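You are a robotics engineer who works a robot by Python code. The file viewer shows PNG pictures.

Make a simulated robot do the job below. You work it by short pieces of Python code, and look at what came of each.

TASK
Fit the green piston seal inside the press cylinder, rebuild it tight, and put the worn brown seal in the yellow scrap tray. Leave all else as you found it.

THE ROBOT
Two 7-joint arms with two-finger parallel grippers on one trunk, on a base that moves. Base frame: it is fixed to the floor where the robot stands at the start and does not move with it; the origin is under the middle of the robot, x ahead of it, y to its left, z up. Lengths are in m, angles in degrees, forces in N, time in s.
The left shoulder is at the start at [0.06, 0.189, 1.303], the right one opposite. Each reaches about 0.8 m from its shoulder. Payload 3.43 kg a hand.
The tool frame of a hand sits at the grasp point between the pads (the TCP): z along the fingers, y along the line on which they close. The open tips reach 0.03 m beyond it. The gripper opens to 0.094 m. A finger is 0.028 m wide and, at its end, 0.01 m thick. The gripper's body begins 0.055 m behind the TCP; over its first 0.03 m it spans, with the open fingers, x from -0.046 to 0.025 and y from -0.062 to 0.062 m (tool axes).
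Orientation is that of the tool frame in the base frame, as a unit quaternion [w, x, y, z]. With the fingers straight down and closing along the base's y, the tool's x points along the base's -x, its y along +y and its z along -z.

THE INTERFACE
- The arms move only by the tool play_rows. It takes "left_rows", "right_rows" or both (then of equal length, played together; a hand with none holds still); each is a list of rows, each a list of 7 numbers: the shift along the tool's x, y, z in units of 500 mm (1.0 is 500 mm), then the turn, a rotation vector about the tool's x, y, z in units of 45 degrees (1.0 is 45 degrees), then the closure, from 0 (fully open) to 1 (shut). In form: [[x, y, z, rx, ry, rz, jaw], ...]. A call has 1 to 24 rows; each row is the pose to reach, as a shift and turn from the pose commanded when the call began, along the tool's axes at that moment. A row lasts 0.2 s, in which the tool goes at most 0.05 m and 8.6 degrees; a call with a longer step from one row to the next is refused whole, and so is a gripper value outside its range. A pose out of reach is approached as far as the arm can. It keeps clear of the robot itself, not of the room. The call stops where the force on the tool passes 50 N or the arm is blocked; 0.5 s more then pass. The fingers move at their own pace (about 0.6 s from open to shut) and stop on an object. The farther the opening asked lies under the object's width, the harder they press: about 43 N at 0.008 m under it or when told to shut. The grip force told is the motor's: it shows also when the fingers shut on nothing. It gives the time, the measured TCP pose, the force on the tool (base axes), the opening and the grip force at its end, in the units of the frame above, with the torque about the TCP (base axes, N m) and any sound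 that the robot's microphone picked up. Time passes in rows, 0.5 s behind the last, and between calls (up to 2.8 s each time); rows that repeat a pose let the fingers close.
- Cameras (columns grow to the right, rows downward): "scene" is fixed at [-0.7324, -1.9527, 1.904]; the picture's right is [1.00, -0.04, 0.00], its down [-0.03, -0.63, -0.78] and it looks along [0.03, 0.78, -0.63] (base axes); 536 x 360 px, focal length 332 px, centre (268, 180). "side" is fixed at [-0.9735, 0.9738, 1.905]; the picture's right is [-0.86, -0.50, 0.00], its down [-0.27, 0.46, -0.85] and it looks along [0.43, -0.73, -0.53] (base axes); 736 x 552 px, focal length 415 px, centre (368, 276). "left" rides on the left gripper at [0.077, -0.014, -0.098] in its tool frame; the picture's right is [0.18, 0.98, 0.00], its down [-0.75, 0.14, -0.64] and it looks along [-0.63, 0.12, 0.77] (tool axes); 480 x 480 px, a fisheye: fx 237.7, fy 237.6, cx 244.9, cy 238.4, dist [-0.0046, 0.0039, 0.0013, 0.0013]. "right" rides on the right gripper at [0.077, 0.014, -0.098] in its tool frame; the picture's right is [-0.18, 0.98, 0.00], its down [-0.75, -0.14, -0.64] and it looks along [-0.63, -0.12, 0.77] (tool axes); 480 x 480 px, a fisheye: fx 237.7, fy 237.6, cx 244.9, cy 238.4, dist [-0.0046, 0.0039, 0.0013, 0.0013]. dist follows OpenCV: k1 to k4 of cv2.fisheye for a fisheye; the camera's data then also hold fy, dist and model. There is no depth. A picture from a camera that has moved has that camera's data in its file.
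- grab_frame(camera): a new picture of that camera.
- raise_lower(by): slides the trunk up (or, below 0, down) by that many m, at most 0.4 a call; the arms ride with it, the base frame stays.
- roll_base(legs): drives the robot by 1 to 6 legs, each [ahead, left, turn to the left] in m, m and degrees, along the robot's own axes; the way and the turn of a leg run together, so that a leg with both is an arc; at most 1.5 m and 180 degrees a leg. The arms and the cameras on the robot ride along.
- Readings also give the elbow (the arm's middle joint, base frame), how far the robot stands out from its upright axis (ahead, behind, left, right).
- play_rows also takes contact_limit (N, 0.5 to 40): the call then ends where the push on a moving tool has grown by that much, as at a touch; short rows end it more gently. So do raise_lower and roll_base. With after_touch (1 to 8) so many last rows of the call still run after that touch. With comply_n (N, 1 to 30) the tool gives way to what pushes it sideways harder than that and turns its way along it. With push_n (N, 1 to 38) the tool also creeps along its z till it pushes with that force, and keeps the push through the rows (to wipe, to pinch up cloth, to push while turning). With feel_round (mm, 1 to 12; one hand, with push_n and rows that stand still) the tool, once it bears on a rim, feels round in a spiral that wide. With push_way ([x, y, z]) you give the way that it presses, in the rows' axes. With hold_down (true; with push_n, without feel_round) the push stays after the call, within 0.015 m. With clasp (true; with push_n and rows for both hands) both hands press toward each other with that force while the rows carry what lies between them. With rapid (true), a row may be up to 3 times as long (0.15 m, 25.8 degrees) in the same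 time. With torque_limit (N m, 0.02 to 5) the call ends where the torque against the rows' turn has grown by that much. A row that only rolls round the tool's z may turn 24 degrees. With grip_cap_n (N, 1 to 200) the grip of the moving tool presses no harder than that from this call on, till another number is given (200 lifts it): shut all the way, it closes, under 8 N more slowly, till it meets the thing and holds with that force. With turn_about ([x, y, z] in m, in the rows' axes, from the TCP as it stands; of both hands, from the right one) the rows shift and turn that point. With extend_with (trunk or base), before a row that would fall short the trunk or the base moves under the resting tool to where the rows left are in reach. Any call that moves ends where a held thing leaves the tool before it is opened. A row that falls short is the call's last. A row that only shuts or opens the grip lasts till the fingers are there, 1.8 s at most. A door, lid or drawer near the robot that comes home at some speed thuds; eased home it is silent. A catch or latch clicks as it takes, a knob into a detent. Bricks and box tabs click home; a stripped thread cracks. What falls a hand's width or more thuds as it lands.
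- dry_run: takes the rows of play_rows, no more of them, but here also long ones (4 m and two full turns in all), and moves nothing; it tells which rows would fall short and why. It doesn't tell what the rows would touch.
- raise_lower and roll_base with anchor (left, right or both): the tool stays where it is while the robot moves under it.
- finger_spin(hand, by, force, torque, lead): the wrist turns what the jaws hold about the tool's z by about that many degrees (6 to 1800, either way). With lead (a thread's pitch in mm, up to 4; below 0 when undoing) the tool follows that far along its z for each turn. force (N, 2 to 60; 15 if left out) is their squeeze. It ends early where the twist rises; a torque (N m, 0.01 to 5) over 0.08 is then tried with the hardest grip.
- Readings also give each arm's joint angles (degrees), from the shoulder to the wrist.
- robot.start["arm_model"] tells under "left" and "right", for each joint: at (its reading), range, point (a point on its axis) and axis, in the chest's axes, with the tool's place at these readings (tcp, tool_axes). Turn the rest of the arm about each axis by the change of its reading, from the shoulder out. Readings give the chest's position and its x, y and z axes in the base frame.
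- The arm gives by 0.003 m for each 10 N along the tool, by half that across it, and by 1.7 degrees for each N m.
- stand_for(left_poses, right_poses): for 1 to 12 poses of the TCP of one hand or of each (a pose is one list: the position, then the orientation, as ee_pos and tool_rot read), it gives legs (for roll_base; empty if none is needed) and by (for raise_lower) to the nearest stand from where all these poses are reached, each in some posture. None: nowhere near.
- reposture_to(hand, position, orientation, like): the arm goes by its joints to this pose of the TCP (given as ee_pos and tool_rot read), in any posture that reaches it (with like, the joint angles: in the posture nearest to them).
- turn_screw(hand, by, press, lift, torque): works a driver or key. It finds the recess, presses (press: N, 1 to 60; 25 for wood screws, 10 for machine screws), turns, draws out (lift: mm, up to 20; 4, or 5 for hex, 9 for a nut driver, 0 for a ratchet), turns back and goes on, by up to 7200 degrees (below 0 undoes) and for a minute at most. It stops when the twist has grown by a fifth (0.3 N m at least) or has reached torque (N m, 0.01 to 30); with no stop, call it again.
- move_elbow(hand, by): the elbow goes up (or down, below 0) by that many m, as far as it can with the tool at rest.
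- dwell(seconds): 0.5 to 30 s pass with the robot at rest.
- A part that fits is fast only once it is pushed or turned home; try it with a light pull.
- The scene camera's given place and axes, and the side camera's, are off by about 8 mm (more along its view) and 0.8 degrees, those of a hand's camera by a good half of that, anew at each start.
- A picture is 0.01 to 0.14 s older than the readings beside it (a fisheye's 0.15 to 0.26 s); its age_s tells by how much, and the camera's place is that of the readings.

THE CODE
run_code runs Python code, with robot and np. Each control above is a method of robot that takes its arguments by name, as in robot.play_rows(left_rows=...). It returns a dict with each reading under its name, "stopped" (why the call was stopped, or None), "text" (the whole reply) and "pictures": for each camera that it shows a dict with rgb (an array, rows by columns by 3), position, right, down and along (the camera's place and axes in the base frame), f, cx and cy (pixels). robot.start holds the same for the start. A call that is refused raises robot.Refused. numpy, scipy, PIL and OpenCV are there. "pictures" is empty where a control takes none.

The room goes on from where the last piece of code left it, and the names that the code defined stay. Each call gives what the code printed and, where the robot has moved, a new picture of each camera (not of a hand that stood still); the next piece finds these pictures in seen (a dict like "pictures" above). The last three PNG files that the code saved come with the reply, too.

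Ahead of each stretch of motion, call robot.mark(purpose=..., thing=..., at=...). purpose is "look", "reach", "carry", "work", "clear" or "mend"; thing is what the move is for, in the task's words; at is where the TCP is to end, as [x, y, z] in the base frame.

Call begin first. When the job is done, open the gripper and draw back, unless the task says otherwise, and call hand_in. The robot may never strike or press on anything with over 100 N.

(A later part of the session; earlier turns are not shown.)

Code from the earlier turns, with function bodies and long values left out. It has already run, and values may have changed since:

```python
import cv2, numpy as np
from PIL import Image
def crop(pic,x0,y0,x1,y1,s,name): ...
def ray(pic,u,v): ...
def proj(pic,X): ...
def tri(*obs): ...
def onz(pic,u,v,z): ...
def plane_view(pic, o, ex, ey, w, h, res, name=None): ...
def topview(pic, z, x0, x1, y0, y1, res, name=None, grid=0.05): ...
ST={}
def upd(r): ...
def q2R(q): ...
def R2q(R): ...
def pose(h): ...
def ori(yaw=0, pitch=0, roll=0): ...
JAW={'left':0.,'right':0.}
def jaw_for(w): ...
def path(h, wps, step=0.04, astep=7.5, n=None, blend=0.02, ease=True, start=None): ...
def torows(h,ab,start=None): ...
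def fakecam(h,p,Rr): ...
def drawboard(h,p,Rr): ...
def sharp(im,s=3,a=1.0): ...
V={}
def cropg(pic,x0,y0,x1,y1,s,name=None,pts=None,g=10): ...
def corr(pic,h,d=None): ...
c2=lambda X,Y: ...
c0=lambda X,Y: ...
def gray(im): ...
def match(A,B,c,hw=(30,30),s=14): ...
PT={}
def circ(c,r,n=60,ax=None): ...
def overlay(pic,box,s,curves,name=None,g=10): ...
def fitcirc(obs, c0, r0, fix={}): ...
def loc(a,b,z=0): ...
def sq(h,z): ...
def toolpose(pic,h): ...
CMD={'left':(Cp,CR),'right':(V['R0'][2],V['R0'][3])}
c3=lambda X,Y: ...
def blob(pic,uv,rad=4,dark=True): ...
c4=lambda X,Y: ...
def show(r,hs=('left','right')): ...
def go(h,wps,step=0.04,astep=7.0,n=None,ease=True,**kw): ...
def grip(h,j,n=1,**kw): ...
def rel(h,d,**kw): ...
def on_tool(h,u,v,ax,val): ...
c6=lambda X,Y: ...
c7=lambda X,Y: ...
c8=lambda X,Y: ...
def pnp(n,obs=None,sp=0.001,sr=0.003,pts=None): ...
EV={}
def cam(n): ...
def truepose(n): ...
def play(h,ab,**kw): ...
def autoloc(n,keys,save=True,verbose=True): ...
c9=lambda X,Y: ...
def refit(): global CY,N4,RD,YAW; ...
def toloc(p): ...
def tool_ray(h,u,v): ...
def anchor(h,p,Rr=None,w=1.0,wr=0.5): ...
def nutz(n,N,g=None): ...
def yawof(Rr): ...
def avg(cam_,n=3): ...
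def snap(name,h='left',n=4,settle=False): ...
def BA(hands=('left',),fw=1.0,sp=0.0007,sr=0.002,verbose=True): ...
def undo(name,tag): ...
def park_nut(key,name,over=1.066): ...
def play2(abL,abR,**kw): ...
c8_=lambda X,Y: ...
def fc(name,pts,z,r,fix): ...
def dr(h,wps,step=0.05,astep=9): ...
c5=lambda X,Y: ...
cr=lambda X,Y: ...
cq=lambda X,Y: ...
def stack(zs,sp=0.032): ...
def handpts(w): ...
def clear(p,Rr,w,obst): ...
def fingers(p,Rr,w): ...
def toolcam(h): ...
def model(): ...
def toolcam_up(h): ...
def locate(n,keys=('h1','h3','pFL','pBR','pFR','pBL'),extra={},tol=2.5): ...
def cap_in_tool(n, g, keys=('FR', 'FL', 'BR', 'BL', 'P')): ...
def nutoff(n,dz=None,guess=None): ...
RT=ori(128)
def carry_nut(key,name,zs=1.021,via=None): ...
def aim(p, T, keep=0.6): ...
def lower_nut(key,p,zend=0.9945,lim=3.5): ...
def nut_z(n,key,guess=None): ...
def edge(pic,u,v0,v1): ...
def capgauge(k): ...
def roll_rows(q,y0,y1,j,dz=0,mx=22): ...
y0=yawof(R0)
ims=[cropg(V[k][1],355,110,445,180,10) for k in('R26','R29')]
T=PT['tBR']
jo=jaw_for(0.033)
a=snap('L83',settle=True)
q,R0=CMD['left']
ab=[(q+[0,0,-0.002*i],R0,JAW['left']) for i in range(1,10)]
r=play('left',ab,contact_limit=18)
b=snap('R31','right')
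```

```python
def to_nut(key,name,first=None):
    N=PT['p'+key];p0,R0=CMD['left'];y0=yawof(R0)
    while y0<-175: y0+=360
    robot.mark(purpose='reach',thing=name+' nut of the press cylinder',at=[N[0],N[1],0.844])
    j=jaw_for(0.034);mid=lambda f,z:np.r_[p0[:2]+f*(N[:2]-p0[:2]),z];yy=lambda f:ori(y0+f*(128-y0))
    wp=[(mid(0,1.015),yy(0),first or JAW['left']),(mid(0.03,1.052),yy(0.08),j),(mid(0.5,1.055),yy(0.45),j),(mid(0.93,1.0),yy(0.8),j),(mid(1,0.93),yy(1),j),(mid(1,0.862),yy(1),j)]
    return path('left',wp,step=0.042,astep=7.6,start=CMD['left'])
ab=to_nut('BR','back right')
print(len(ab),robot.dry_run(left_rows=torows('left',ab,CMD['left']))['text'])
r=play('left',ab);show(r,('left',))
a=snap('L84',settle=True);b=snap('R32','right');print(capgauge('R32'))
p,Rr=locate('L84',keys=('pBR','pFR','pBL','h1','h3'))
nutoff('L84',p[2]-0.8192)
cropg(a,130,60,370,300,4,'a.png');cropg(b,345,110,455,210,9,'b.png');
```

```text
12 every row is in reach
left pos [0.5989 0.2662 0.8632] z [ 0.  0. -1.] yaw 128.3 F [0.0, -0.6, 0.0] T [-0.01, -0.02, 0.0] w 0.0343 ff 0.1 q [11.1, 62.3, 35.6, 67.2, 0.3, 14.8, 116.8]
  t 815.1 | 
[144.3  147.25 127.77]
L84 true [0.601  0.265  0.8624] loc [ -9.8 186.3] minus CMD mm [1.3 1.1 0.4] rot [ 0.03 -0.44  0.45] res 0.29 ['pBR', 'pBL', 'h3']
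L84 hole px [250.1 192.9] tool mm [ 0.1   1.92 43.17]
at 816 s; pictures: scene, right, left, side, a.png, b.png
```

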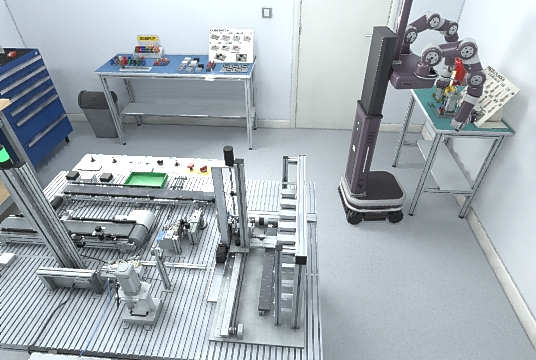

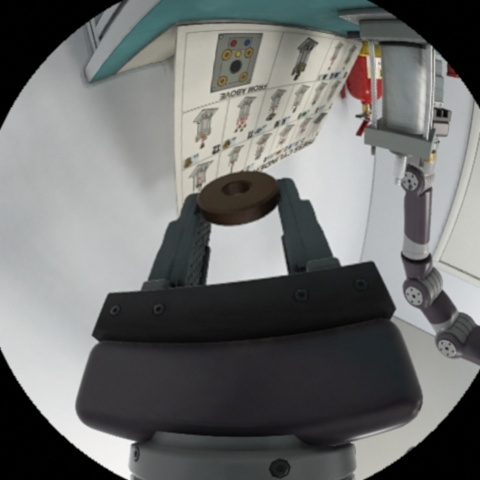

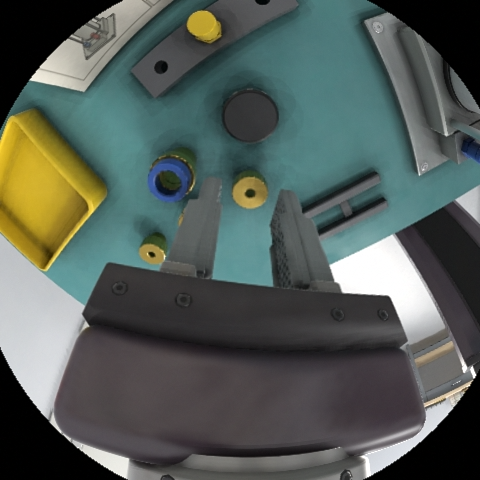

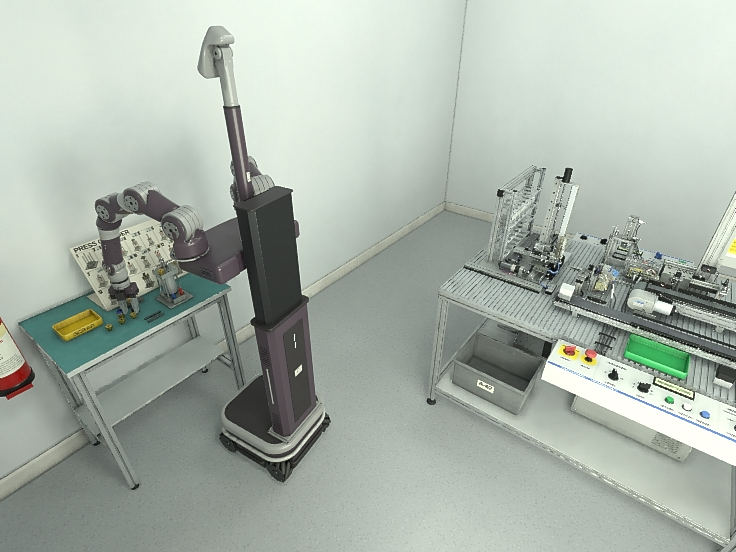

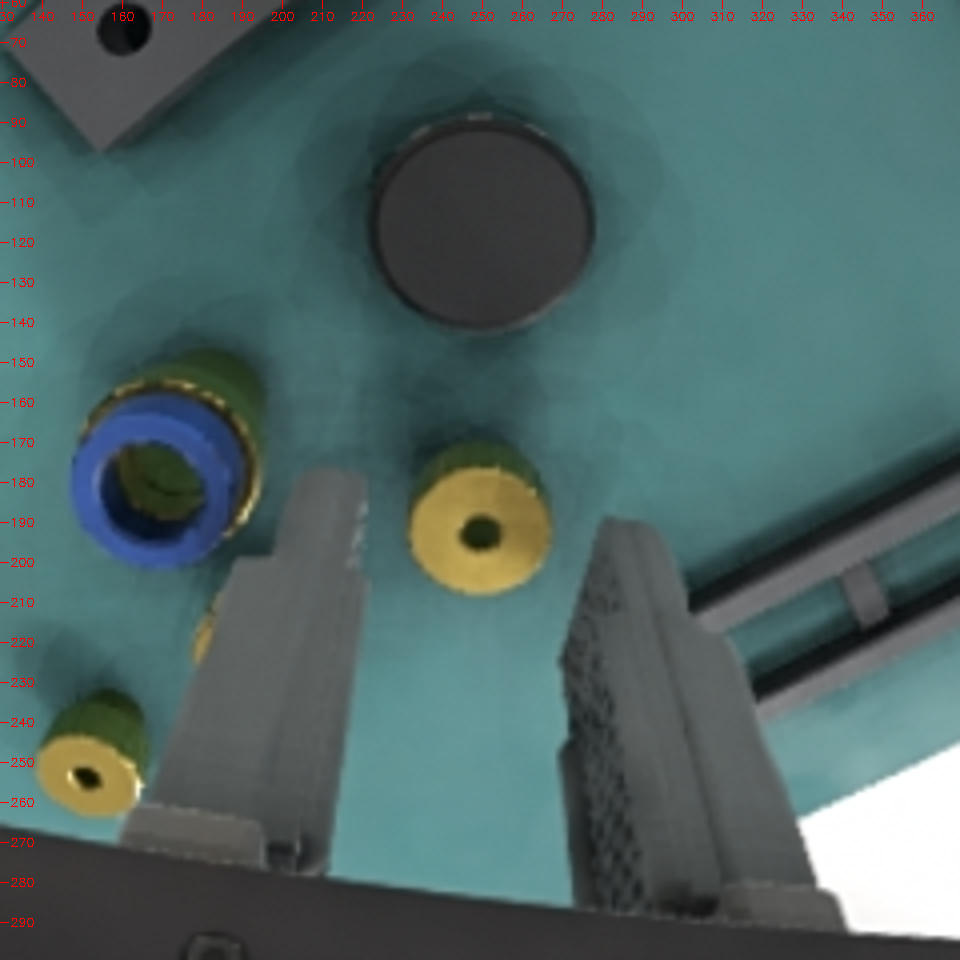

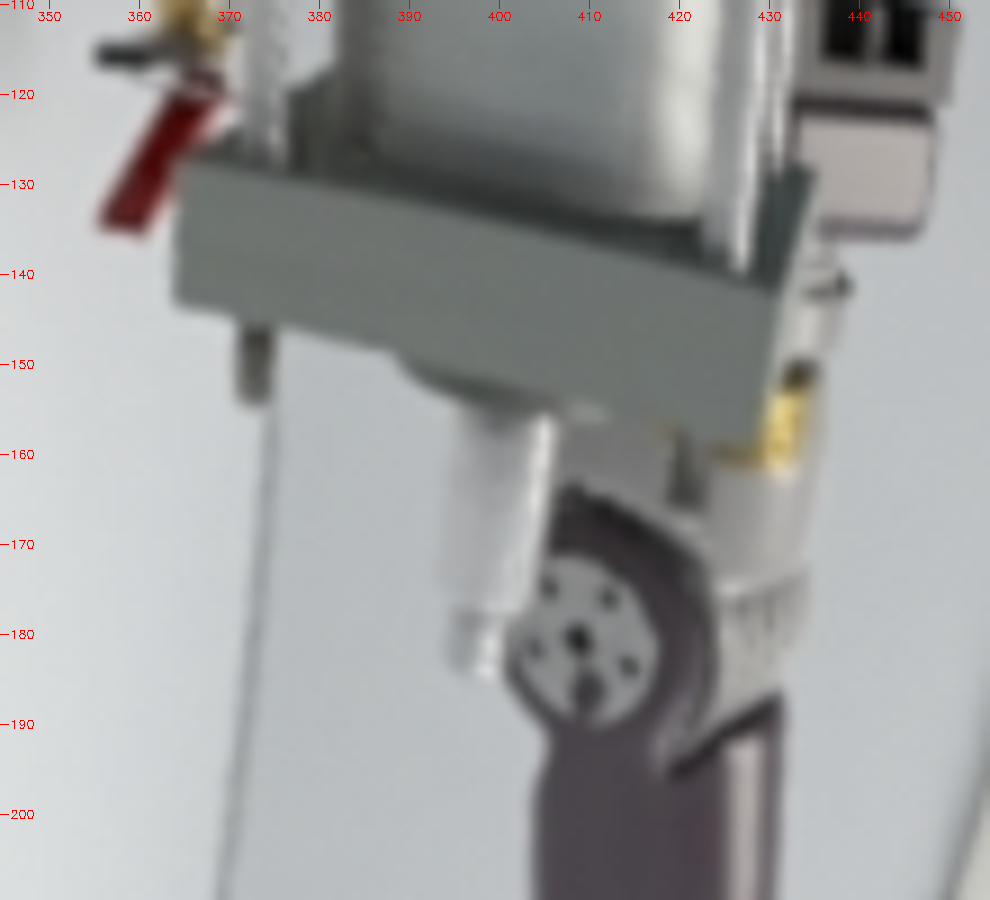

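```python
def grab_nut(o,p,w=0.8):
    p0,R0=CMD['left'];d=R0.apply([o[0],o[1],0])*w
    q=np.r_[p0[:2]+d[:2],p0[2]+(0.8428-p[2])]
    ab=path('left',[(q,R0)],n=3,ease=False,start=CMD['left'])
    r=play('left',ab);show(r,('left',));return r
o=nutoff('L84',p[2]-0.8192)
r=grab_nut(o,p)
a=snap('L85',settle=True)
p,Rr=locate('L85',keys=('pBR','pBL','h3'))
o=nutoff('L85',p[2]-0.8192);nutoff('L85',0.0235)
cropg(a,170,130,330,290,6,'a.png');
```

```text
L84 hole px [250.1 192.9] tool mm [ 0.1   1.92 43.17]
left pos [0.5971 0.2646 0.8433] z [ 0.001 -0.003 -1.   ] yaw 128.3 F [0.2, -0.4, -0.7] T [0.02, 0.0, 0.01] w 0.0343 ff 0.2 q [11.0, 66.4, 35.0, 64.2, 0.3, 14.2, 117.0]
  t 816.7 | 
L85 true [0.6006 0.2636 0.8424] loc [ -9.9 184.8] minus CMD mm [ 2.1  0.6 -0.1] rot [ 0.06 -0.47  0.63] res 2.07 ['pBR', 'pBL', 'h3']
L85 hole px [248.3 209.4] tool mm [-0.57  0.68 23.18]
L85 hole px [248.3 209.4] tool mm [-0.77  0.72 23.5 ]
at 817 s; pictures: scene, left, side, a.png
```

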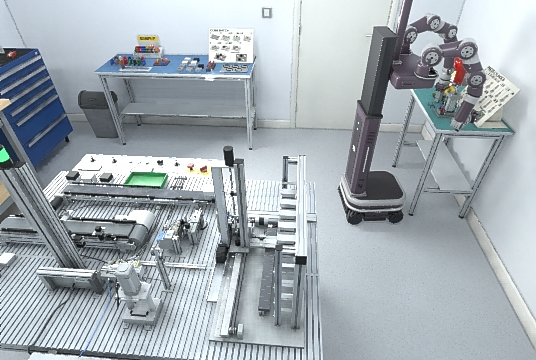

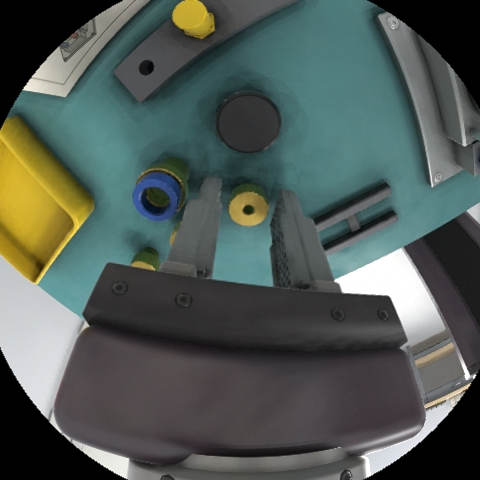

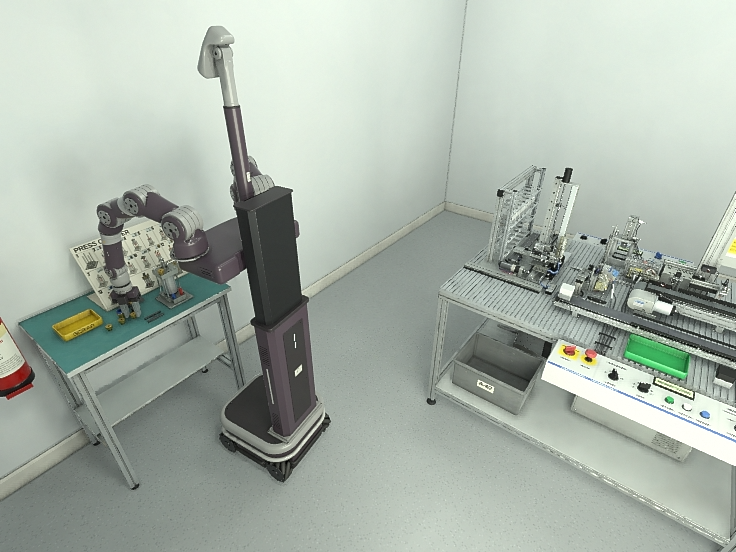

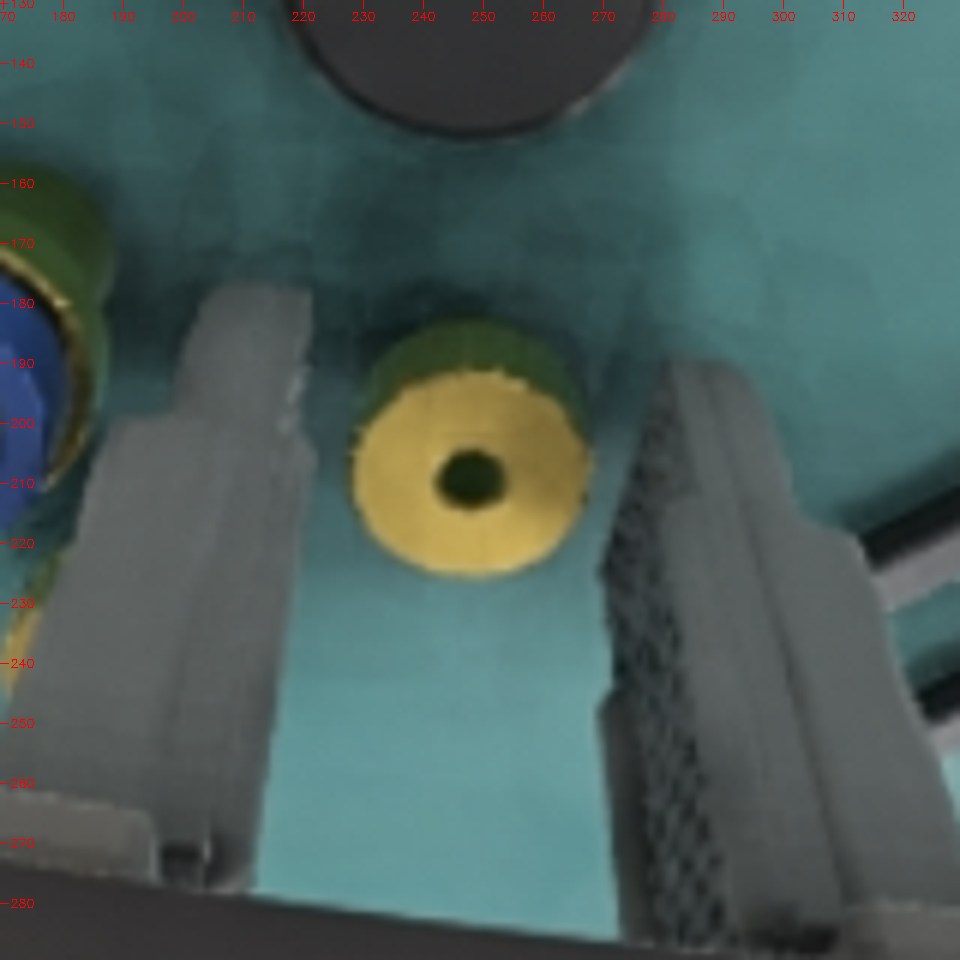

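```python
def close_nut(o):
    p0,R0=CMD['left'];q=p0+R0.apply([o[0],o[1],0])*0.8
    r=play('left',[(q,R0,JAW['left']),(q,R0,1.0)],grip_cap_n=20);show(r,('left',));return r
r=close_nut(o)
def carry_nut(key,name,zs=1.021):
    T=PT['t'+key];p0,R0=CMD['left'];y0=yawof(R0)
    robot.mark(purpose='carry',thing=name+' nut of the press cylinder',at=[T[0],T[1],0.997])
    mid=lambda f,z:np.r_[p0[:2]+f*(T[:2]-p0[:2]),z]
    yy=lambda f:ori(y0+f*(128-y0))
    top=1.042 if key in('FL','BL') else 1.058
    L=np.linalg.norm(T[:2]-p0[:2]);f1=np.clip((p0[1]-0.175)/(p0[1]-T[1]),0.2,0.8)
    wp=[(mid(0,0.885),yy(0.0)),(mid(0.25*f1,0.975),yy(0.14)),(mid(f1,top-0.008),yy(0.4)),(mid((1+f1)/2,top),yy(0.66)),(mid(0.98,top-0.006),yy(0.9)),(mid(1,zs),yy(1))]
    return path('left',wp,step=0.042,astep=7.6,start=CMD['left'])
if 0.021<ST['left_gripper_width']<0.0245:
    anchor('left',p,w=0.0)
    ab=carry_nut('BR','back right')
    r=play('left',ab,grip_cap_n=20);show(r,('left',))
    a=snap('L86',settle=True)
    nutoff('L86',0.0235)
    cropg(a,130,60,370,300,4,'a.png')
```

```text
left pos [0.5976 0.2632 0.8415] z [ 0.002 -0.001 -1.   ] yaw 128.3 F [1.3, -0.6, 0.7] T [0.01, 0.05, 0.0] w 0.0233 ff 20.7 q [10.8, 66.2, 35.2, 64.5, 0.1, 13.9, 117.3]
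  t 818.8 | 
left pos [0.6139 0.0468 1.0231] z [ 0.002 -0.001 -1.   ] yaw 128.3 F [0.3, 0.2, -0.8] T [0.03, 0.04, 0.02] w 0.0233 ff 20.6 q [-19.6, 39.5, 31.4, 79.3, -0.2, 29.6, 148.0]
  t 821.4 | 
L86 hole px [247.3 209.7] tool mm [-1.09  0.16 23.5 ]
at 822 s; pictures: scene, right, left, side, a.png
```

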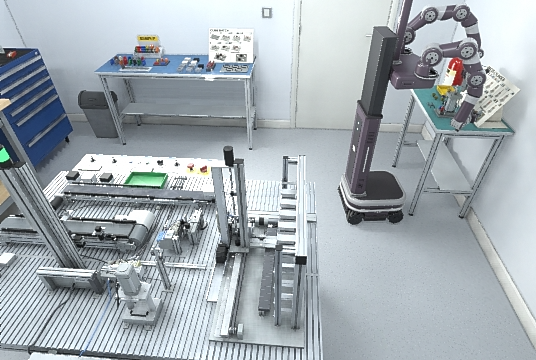

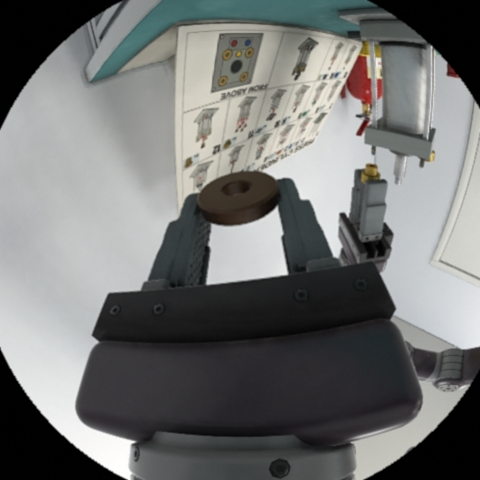

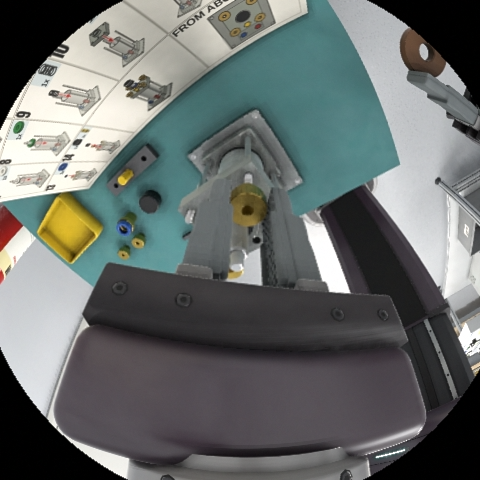

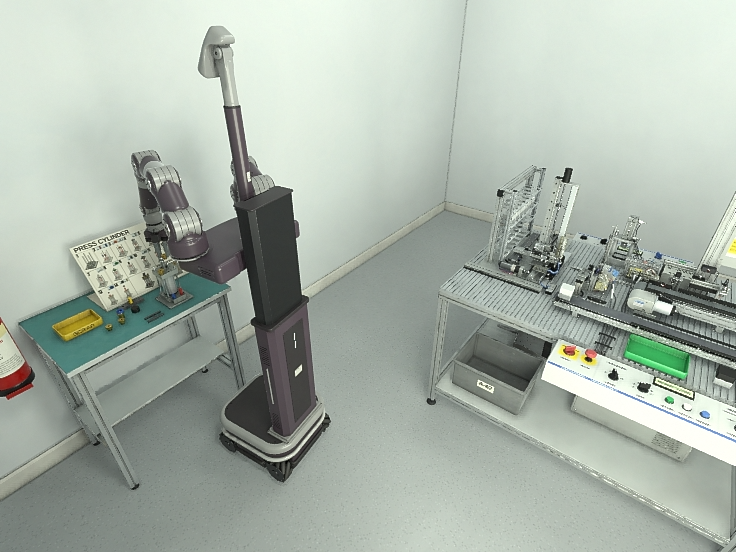

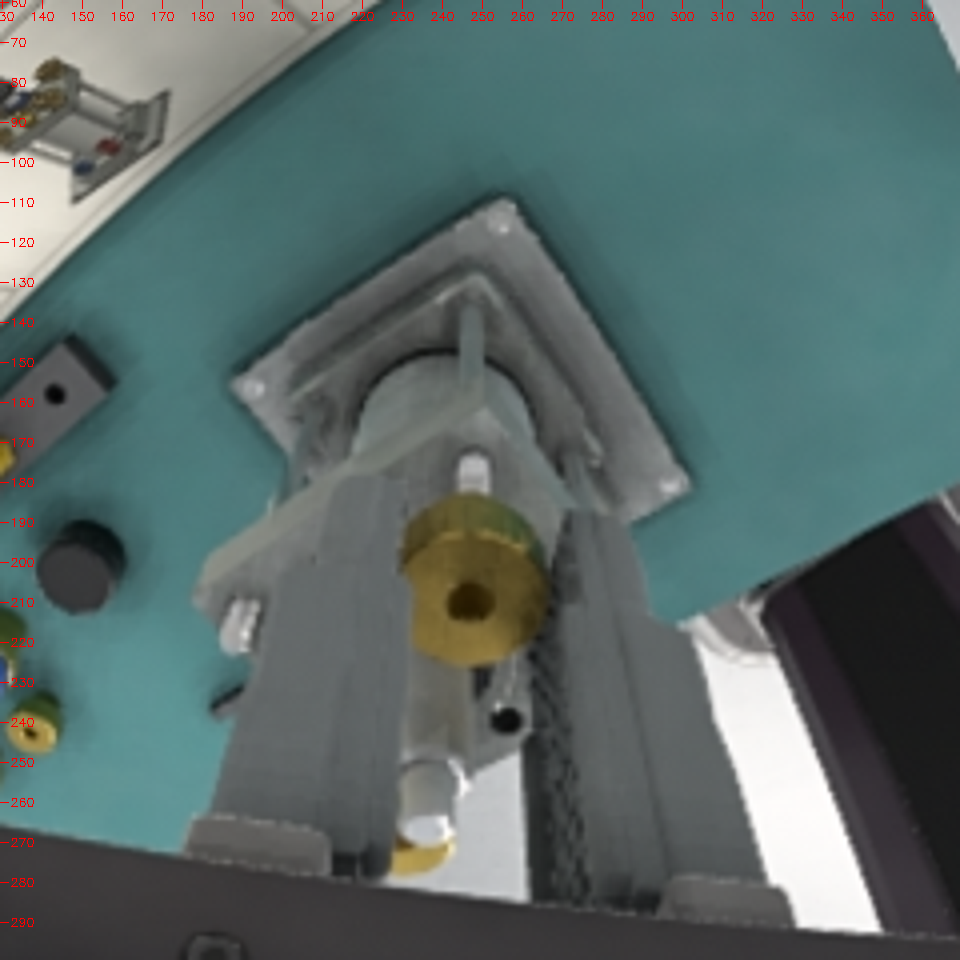

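```python
def bolts(n,keys=('bR','bL','bBL')):
    EV.pop(n,None);c=cam(n);out={}
    for k in keys:
        g=proj(c,PT[k])
        if 10<g[0]<470 and 10<g[1]<280: out[k]=blob(V[n][1],g,4,dark=False)
    return out
p,Rr=locate('L86',keys=('ph','h1','h3','pFR','pBL'),extra=bolts('L86',('bR','bBL')))
c=cam('L86');c['rgb']=V['L86'][1]['rgb']
overlay(c,(180,140,300,260),8,[circ(np.r_[PT[k][:2],z],0.003,30) for z in(0.948,0.9615) for k in('tBL','tBR')]+[circ(PT['ph'],0.0042,40)],'a.png');
o=nutoff('L86',0.022)
print('nut bottom',p+Rr.apply([o[0],o[1],0.044]),PT['tBR'])
b=snap('R33','right');cropg(b,350,130,400,190,16,'b.png');
```

```text
L86 true [0.6151 0.045  1.0211] loc [ 31.7 -30.3] minus CMD mm [ 1.7 -0.5  0.1] rot [ 0.12 -0.25  0.43] res 0.86 ['bR', 'bBL', 'ph', 'h1', 'h3', 'pFR', 'pBL']
L86 hole px [247.3 209.7] tool mm [-0.15 -0.03 22.  ]
nut bottom [0.61522038 0.04523142 0.9771464 ] [0.61343092 0.04547751 0.9615    ]
at 822 s; pictures: a.png, b.png
```

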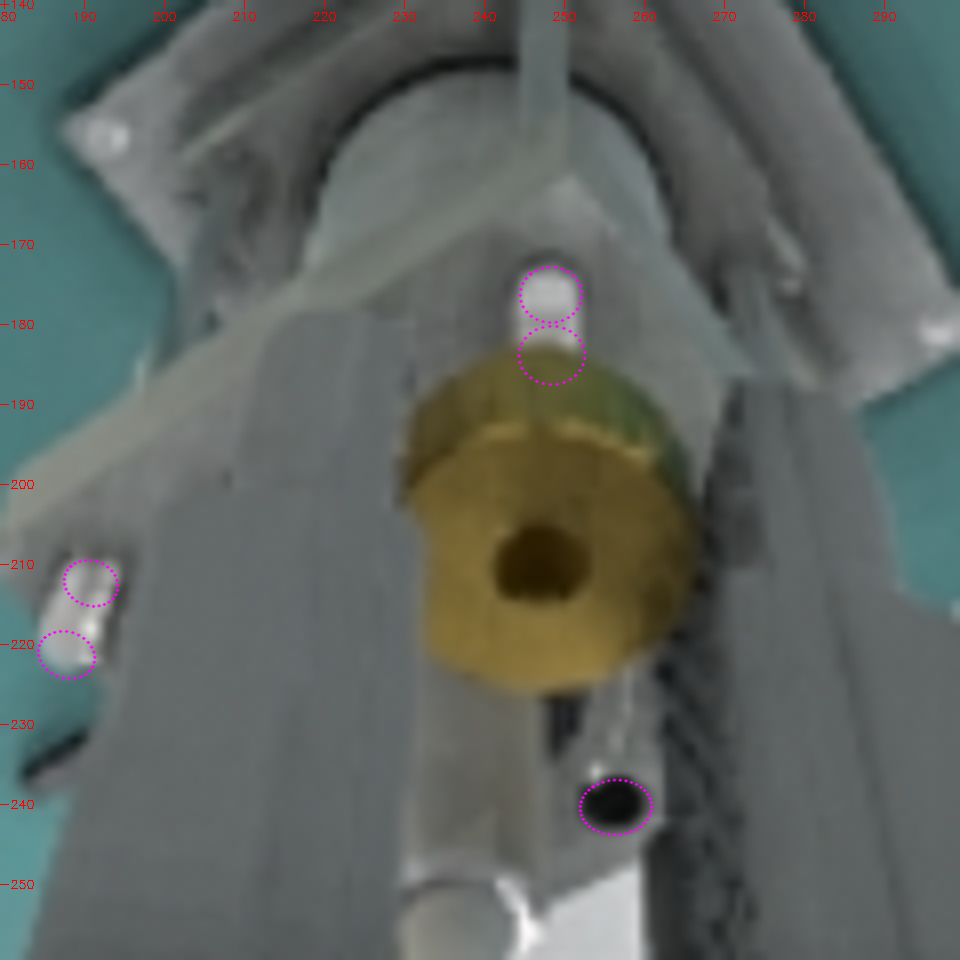

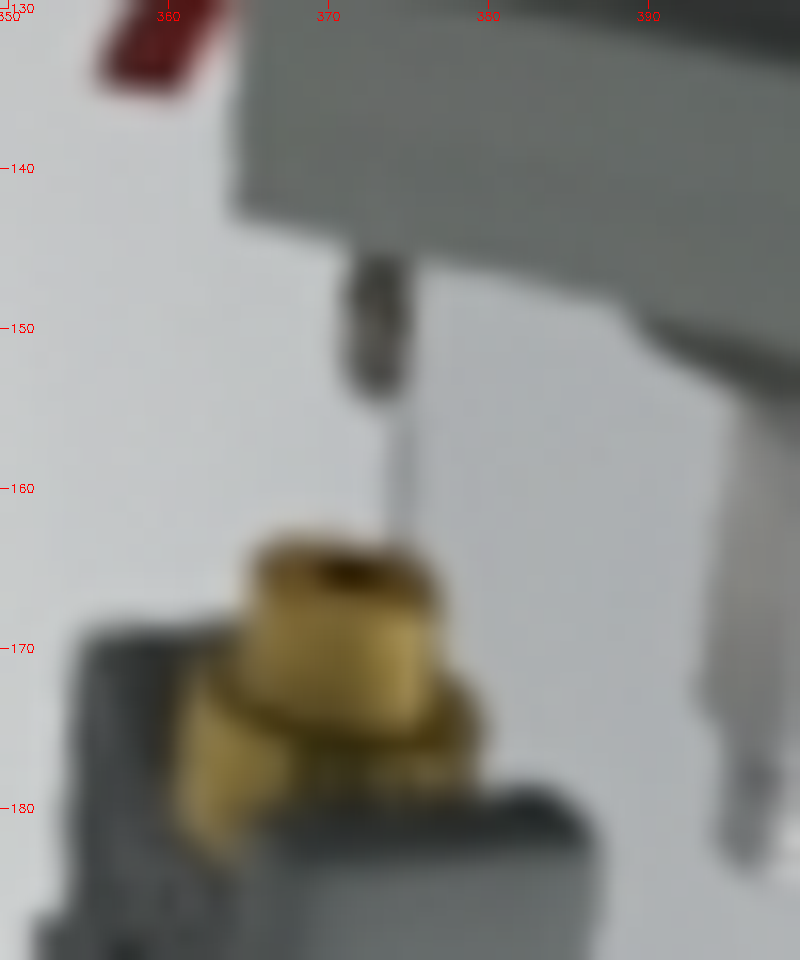

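```python
def lower_nut(key,p,Rr,o,zend=0.9925,lim=3.5,w=0.85):
    nb=p+Rr.apply([o[0],o[1],0.044]);d=(PT['t'+key]-nb)[:2]*w;print('shift mm',np.round(d*1000,2))
    p0,R0=CMD['left'];q=p0+[d[0],d[1],0];dz=p[2]-p0[2]
    zs=[p0[2]-0.004]+list(np.arange(p0[2]-0.007,zend-dz-1e-4,-0.003))
    if zs[-1]>zend-dz+0.0005: zs.append(zend-dz)
    r=play('left',[(np.r_[q[:2],z],R0,1.0) for z in zs],contact_limit=lim);show(r,('left',));return r
r=lower_nut('BR',p,Rr,o)
a=snap('L87',settle=True);print(ST['left_wrist_force'])
p,Rr=locate('L87',keys=('ph','h1','h3','pFR','pBL'),extra=bolts('L87',('bR','bBL')))
nutoff('L87',0.022)
b=snap('R34','right');cropg(b,350,130,400,190,16,'b.png');print(capgauge('R34'))
```

```text
shift mm [-1.52  0.21]
left pos [0.6123 0.0454 0.9965] z [ 0.002 -0.001 -1.   ] yaw 128.3 F [0.1, -0.9, -0.8] T [-0.02, 0.01, 0.02] w 0.0233 ff 21.0 q [-19.6, 42.9, 32.2, 77.4, -0.1, 27.2, 147.9]
  t 824.3 | stopped in row 10 (left hand): the force on the tool changed by as much as was asked; the commanded pose now lies on the row's line, as far along as the tool got
[0.4, -0.1, -0.5]
L87 true [0.6139 0.044  0.9957] loc [ 30.7 -31.4] minus CMD mm [ 2.  -1.7 -0.8] rot [ 0.22 -0.38  0.53] res 0.74 ['bR', 'bBL', 'h1', 'h3', 'pFR']
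L87 hole px [247.5 209.3] tool mm [ 0.17  0.   22.  ]
[145.47 153.68 127.64]
at 825 s; pictures: scene, left, side, b.png
```

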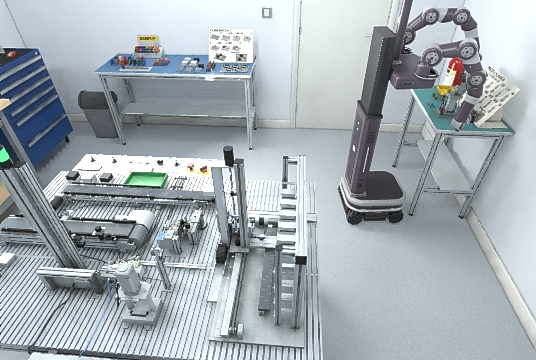

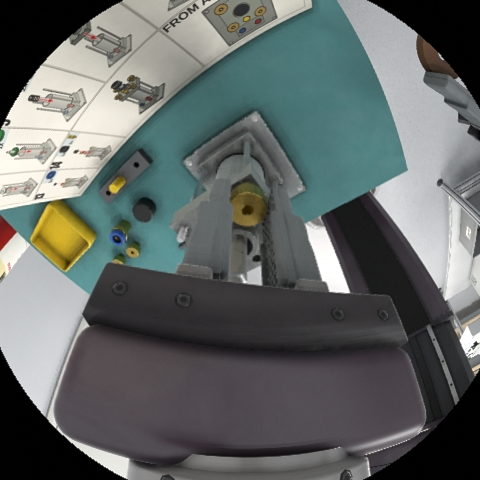

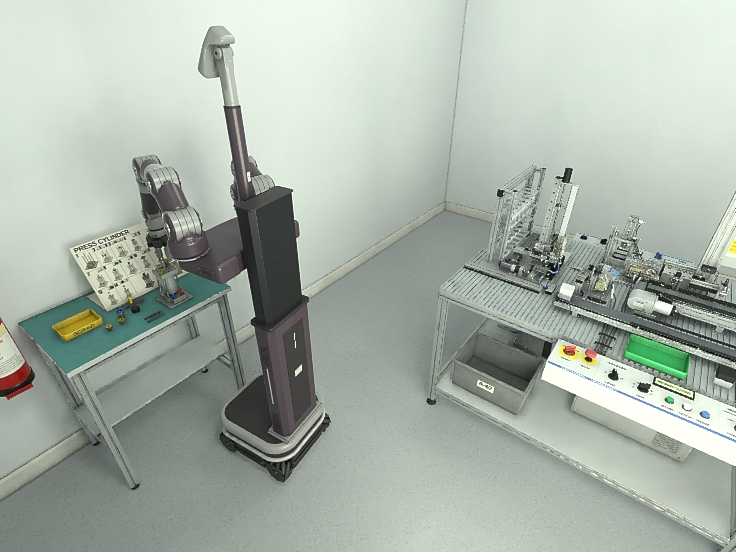

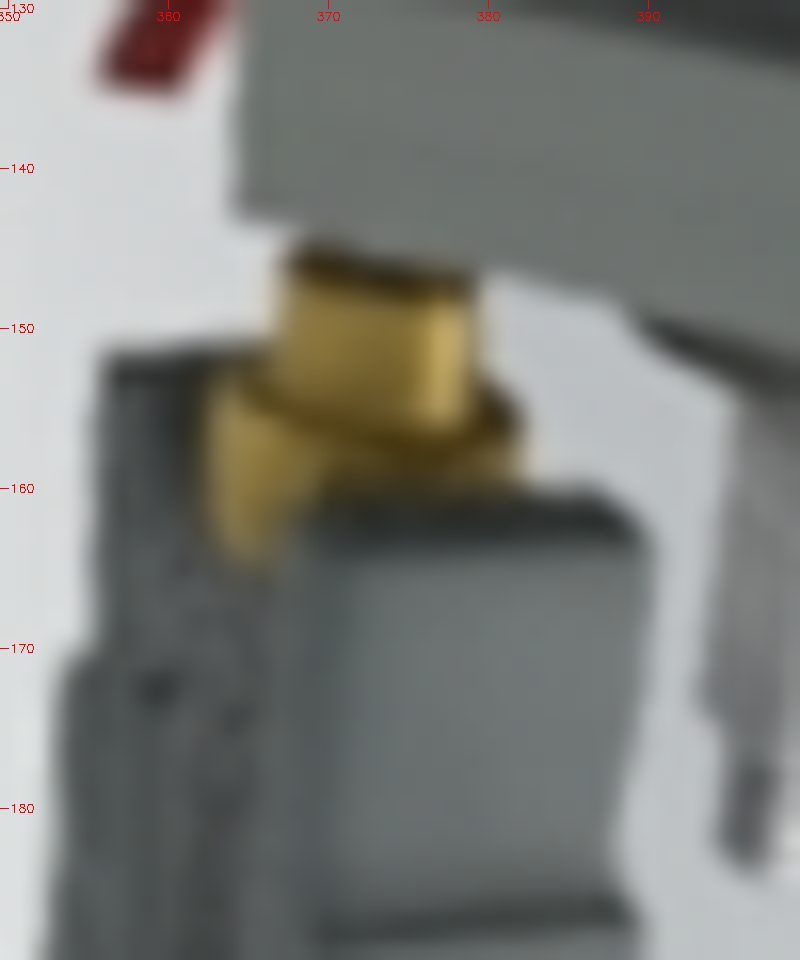

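```python
def unwrap(y): return y-360 if y>175 else y
def run_down(key,name,nmax=6,span=280,y0=128,tl=0.13,gripn=14,zmin=0.9938,zoff=0.0,first=True):
    T=PT['t'+key];robot.mark(purpose='work',thing=name+' nut of the press cylinder',at=[T[0],T[1],0.994])
    jo=jaw_for(0.030);tot=0
    for i in range(nmax):
        q,R0=CMD['left']
        if i>0 or not first:
            y=unwrap(yawof(R0))
            r=play('left',[(q,R0,jo)]+roll_rows(q,y,y0,jo)+[(q,ori(y0),1.0)],grip_cap_n=gripn)
            if r['stopped']: show(r,('left',));return r,tot
        dz=-min(0.00065,max(0,q[2]+zoff-zmin))
        r=play('left',roll_rows(q,y0,y0-span,1.0,dz=dz),torque_limit=tl,grip_cap_n=gripn)
        y=unwrap(yawof(pose('left')[1]));tot+=y0-y
        print(i,'tot %.0f'%tot,'z %.4f'%pose('left')[0][2],'F',ST['left_wrist_force'],'T',ST['left_wrist_torque'],'w',ST['left_gripper_width'],'q7',ST['left_joint angles'][6],'t',ST['time_s'],r['stopped'])
        if r['stopped']:
            CMD['left']=(q+[0,0,dz*(y0-y)/span],ori(y));print(r['text'].split('\n')[-1]);return r,tot
        if np.linalg.norm(ST['left_wrist_force'])>9: return r,tot
    return r,tot
r,tot=run_down('BR','back right',nmax=2,zoff=-0.0005)
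b=snap('R35','right',settle=True);cropg(b,350,130,400,190,16,'b.png');print(capgauge('R35'))
a=snap('L88');nutoff('L88',0.022)
```

```text
0 tot 280 z 0.9958 F [-0.3, 0.3, -1.6] T [0.05, 0.03, 0.04] w 0.0236 q7 -132.1 t 828.0 None
1 tot 559 z 0.9961 F [-1.4, -0.7, -1.0] T [-0.09, -0.05, -0.02] w 0.0228 q7 -132.7 t 835.7 None
[145.8  150.74 127.64]
L88 hole px [246.8 209.7] tool mm [-0.23 -0.34 22.  ]
at 836 s; pictures: scene, left, side, b.png
```

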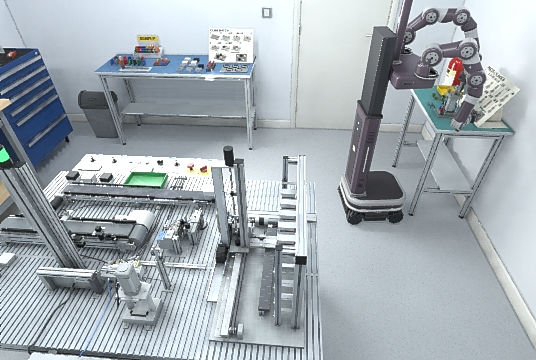

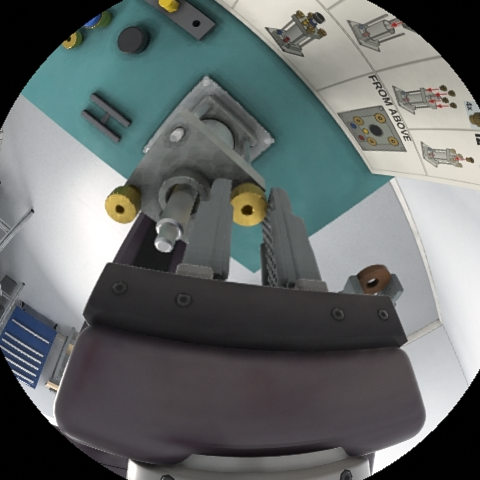

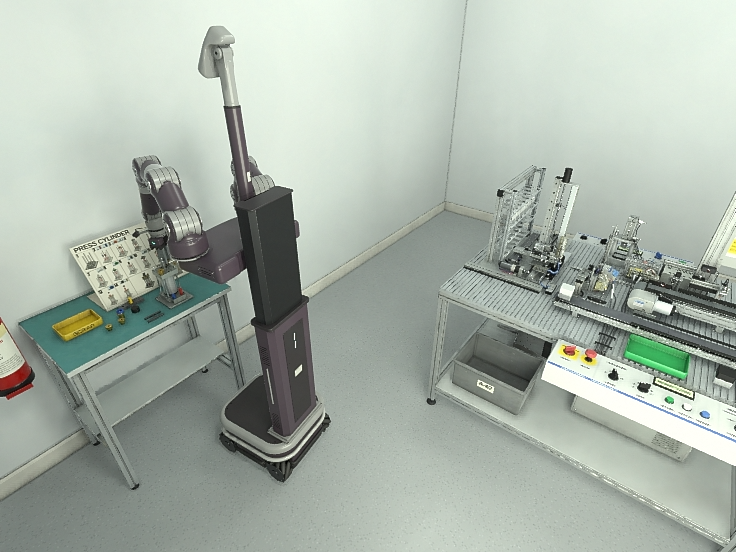

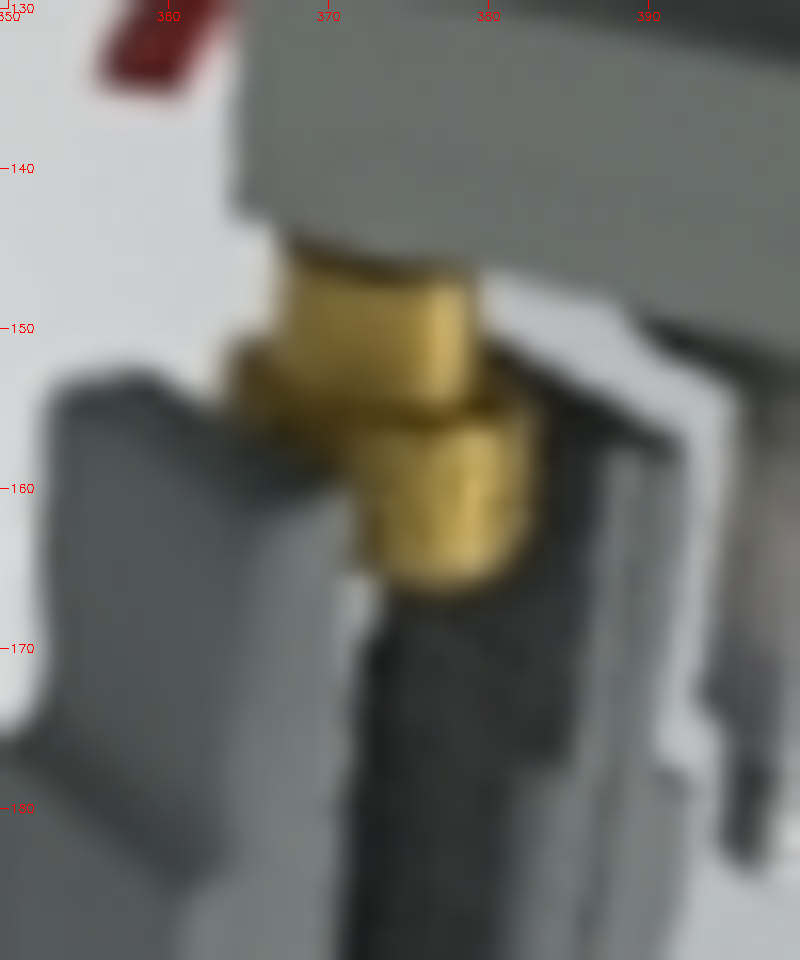

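```python
r,tot=run_down('BR','back right',nmax=4,zoff=0.0005,first=False)
b=snap('R36','right',settle=True);cropg(b,345,110,455,210,9,'b.png');print(capgauge('R36'))
a=snap('L89');nutoff('L89',0.022);show(r,('left',));print(CMD['left'][0])
```

```text
0 tot 280 z 0.9954 F [1.4, -3.4, 0.4] T [-0.04, 0.0, -0.02] w 0.0233 q7 -132.8 t 844.7 None
1 tot 560 z 0.9947 F [2.0, -0.1, 0.1] T [-0.03, -0.02, 0.03] w 0.0229 q7 -132.9 t 853.1 None
2 tot 840 z 0.9927 F [0.6, -4.3, 0.1] T [-0.08, 0.02, -0.01] w 0.0233 q7 -132.8 t 860.9 None
3 tot 984 z 0.9927 F [-1.7, -0.6, 0.1] T [0.03, 0.0, -0.01] w 0.0233 q7 3.9 t 867.9 stopped in row 9 (left hand): the torque grew by the amount asked; the commanded pose is now the measured one
stopped in row 9 (left hand): the torque grew by the amount asked; the commanded pose is now the measured one
[150.87 149.39 127.76]
L89 hole px [246.8 209.6] tool mm [-0.17 -0.32 22.  ]
left pos [0.6127 0.0459 0.9927] z [-0.002  0.    -1.   ] yaw -15.6 F [-2.1, -1.6, 0.2] T [0.0, 0.08, -0.08] w 0.0232 ff 13.2 q [-19.6, 43.2, 33.2, 76.2, 0.0, 27.4, 3.9]
  t 868.4 | stopped in row 9 (left hand): the torque grew by the amount asked; the commanded pose is now the measured one
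[0.61190988 0.04568668 0.9933    ]
at 868 s; pictures: scene, left, side, b.png
```

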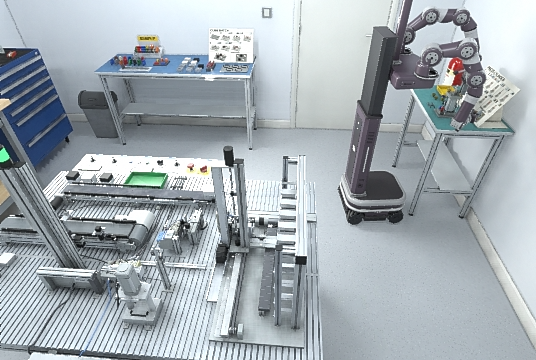

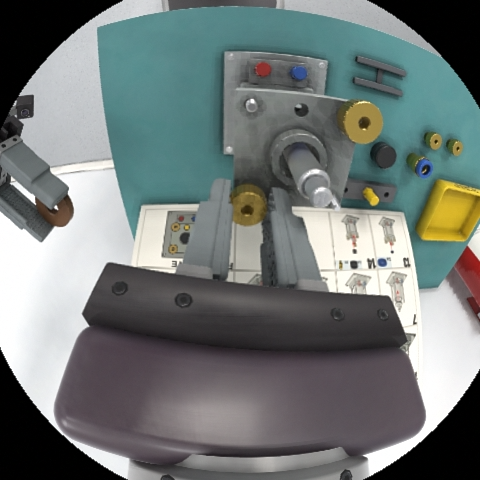

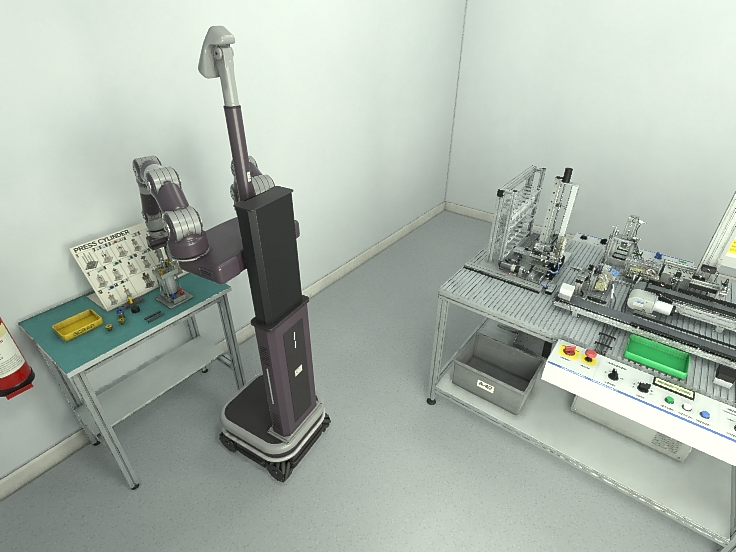

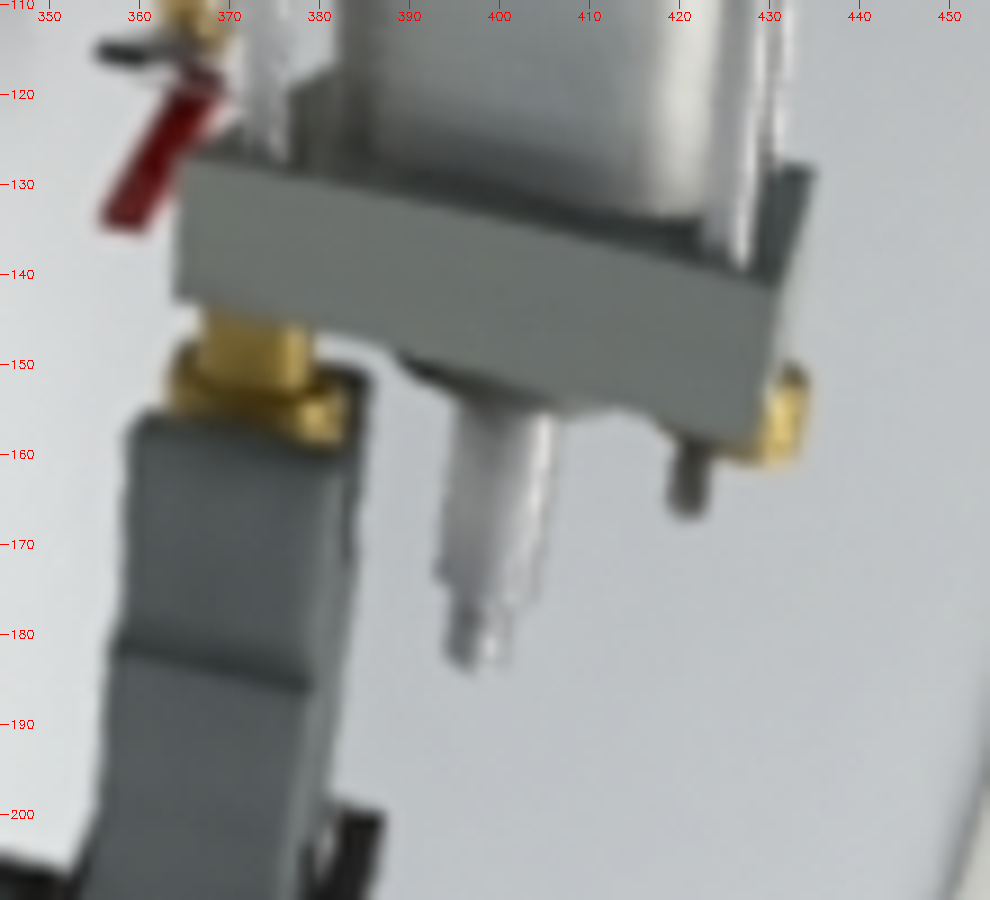

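```python
def leave_nut(name):
    q,R0=CMD['left'];robot.mark(purpose='clear',thing=name+' nut of the press cylinder',at=[q[0],q[1],1.02])
    return play('left',[(q,R0,jaw_for(0.031))])
leave_nut('back right')
ab=to_nut('FR','front right')
print(len(ab),robot.dry_run(left_rows=torows('left',ab,CMD['left']))['text'])
r=play('left',ab);show(r,('left',))
a=snap('L90',settle=True)
p,Rr=locate('L90',keys=('pFR','h1','h3'),extra=bolts('L90',('bL','bBL')))
o=nutoff('L90',p[2]-0.8192)
cropg(a,130,60,370,300,4,'a.png');
```

```text
23 every row is in reach
left pos [0.606  0.3132 0.8604] z [ 0.005 -0.004 -1.   ] yaw 128.6 F [0.2, 0.3, 0.2] T [0.01, -0.03, 0.02] w 0.0347 ff 0.1 q [17.3, 65.0, 33.8, 62.7, 1.0, 18.4, 110.2]
  t 876.0 | 
L90 true [0.6084 0.311  0.8611] loc [ -8.2 232.8] minus CMD mm [ 1.6 -2.2 -0.9] rot [-0.33 -0.23  0.85] res 1.8 ['bL', 'pFR', 'h3']
L90 hole px [246.9 196.6] tool mm [-2.45  0.25 41.9 ]
at 877 s; pictures: scene, right, left, side, a.png
```

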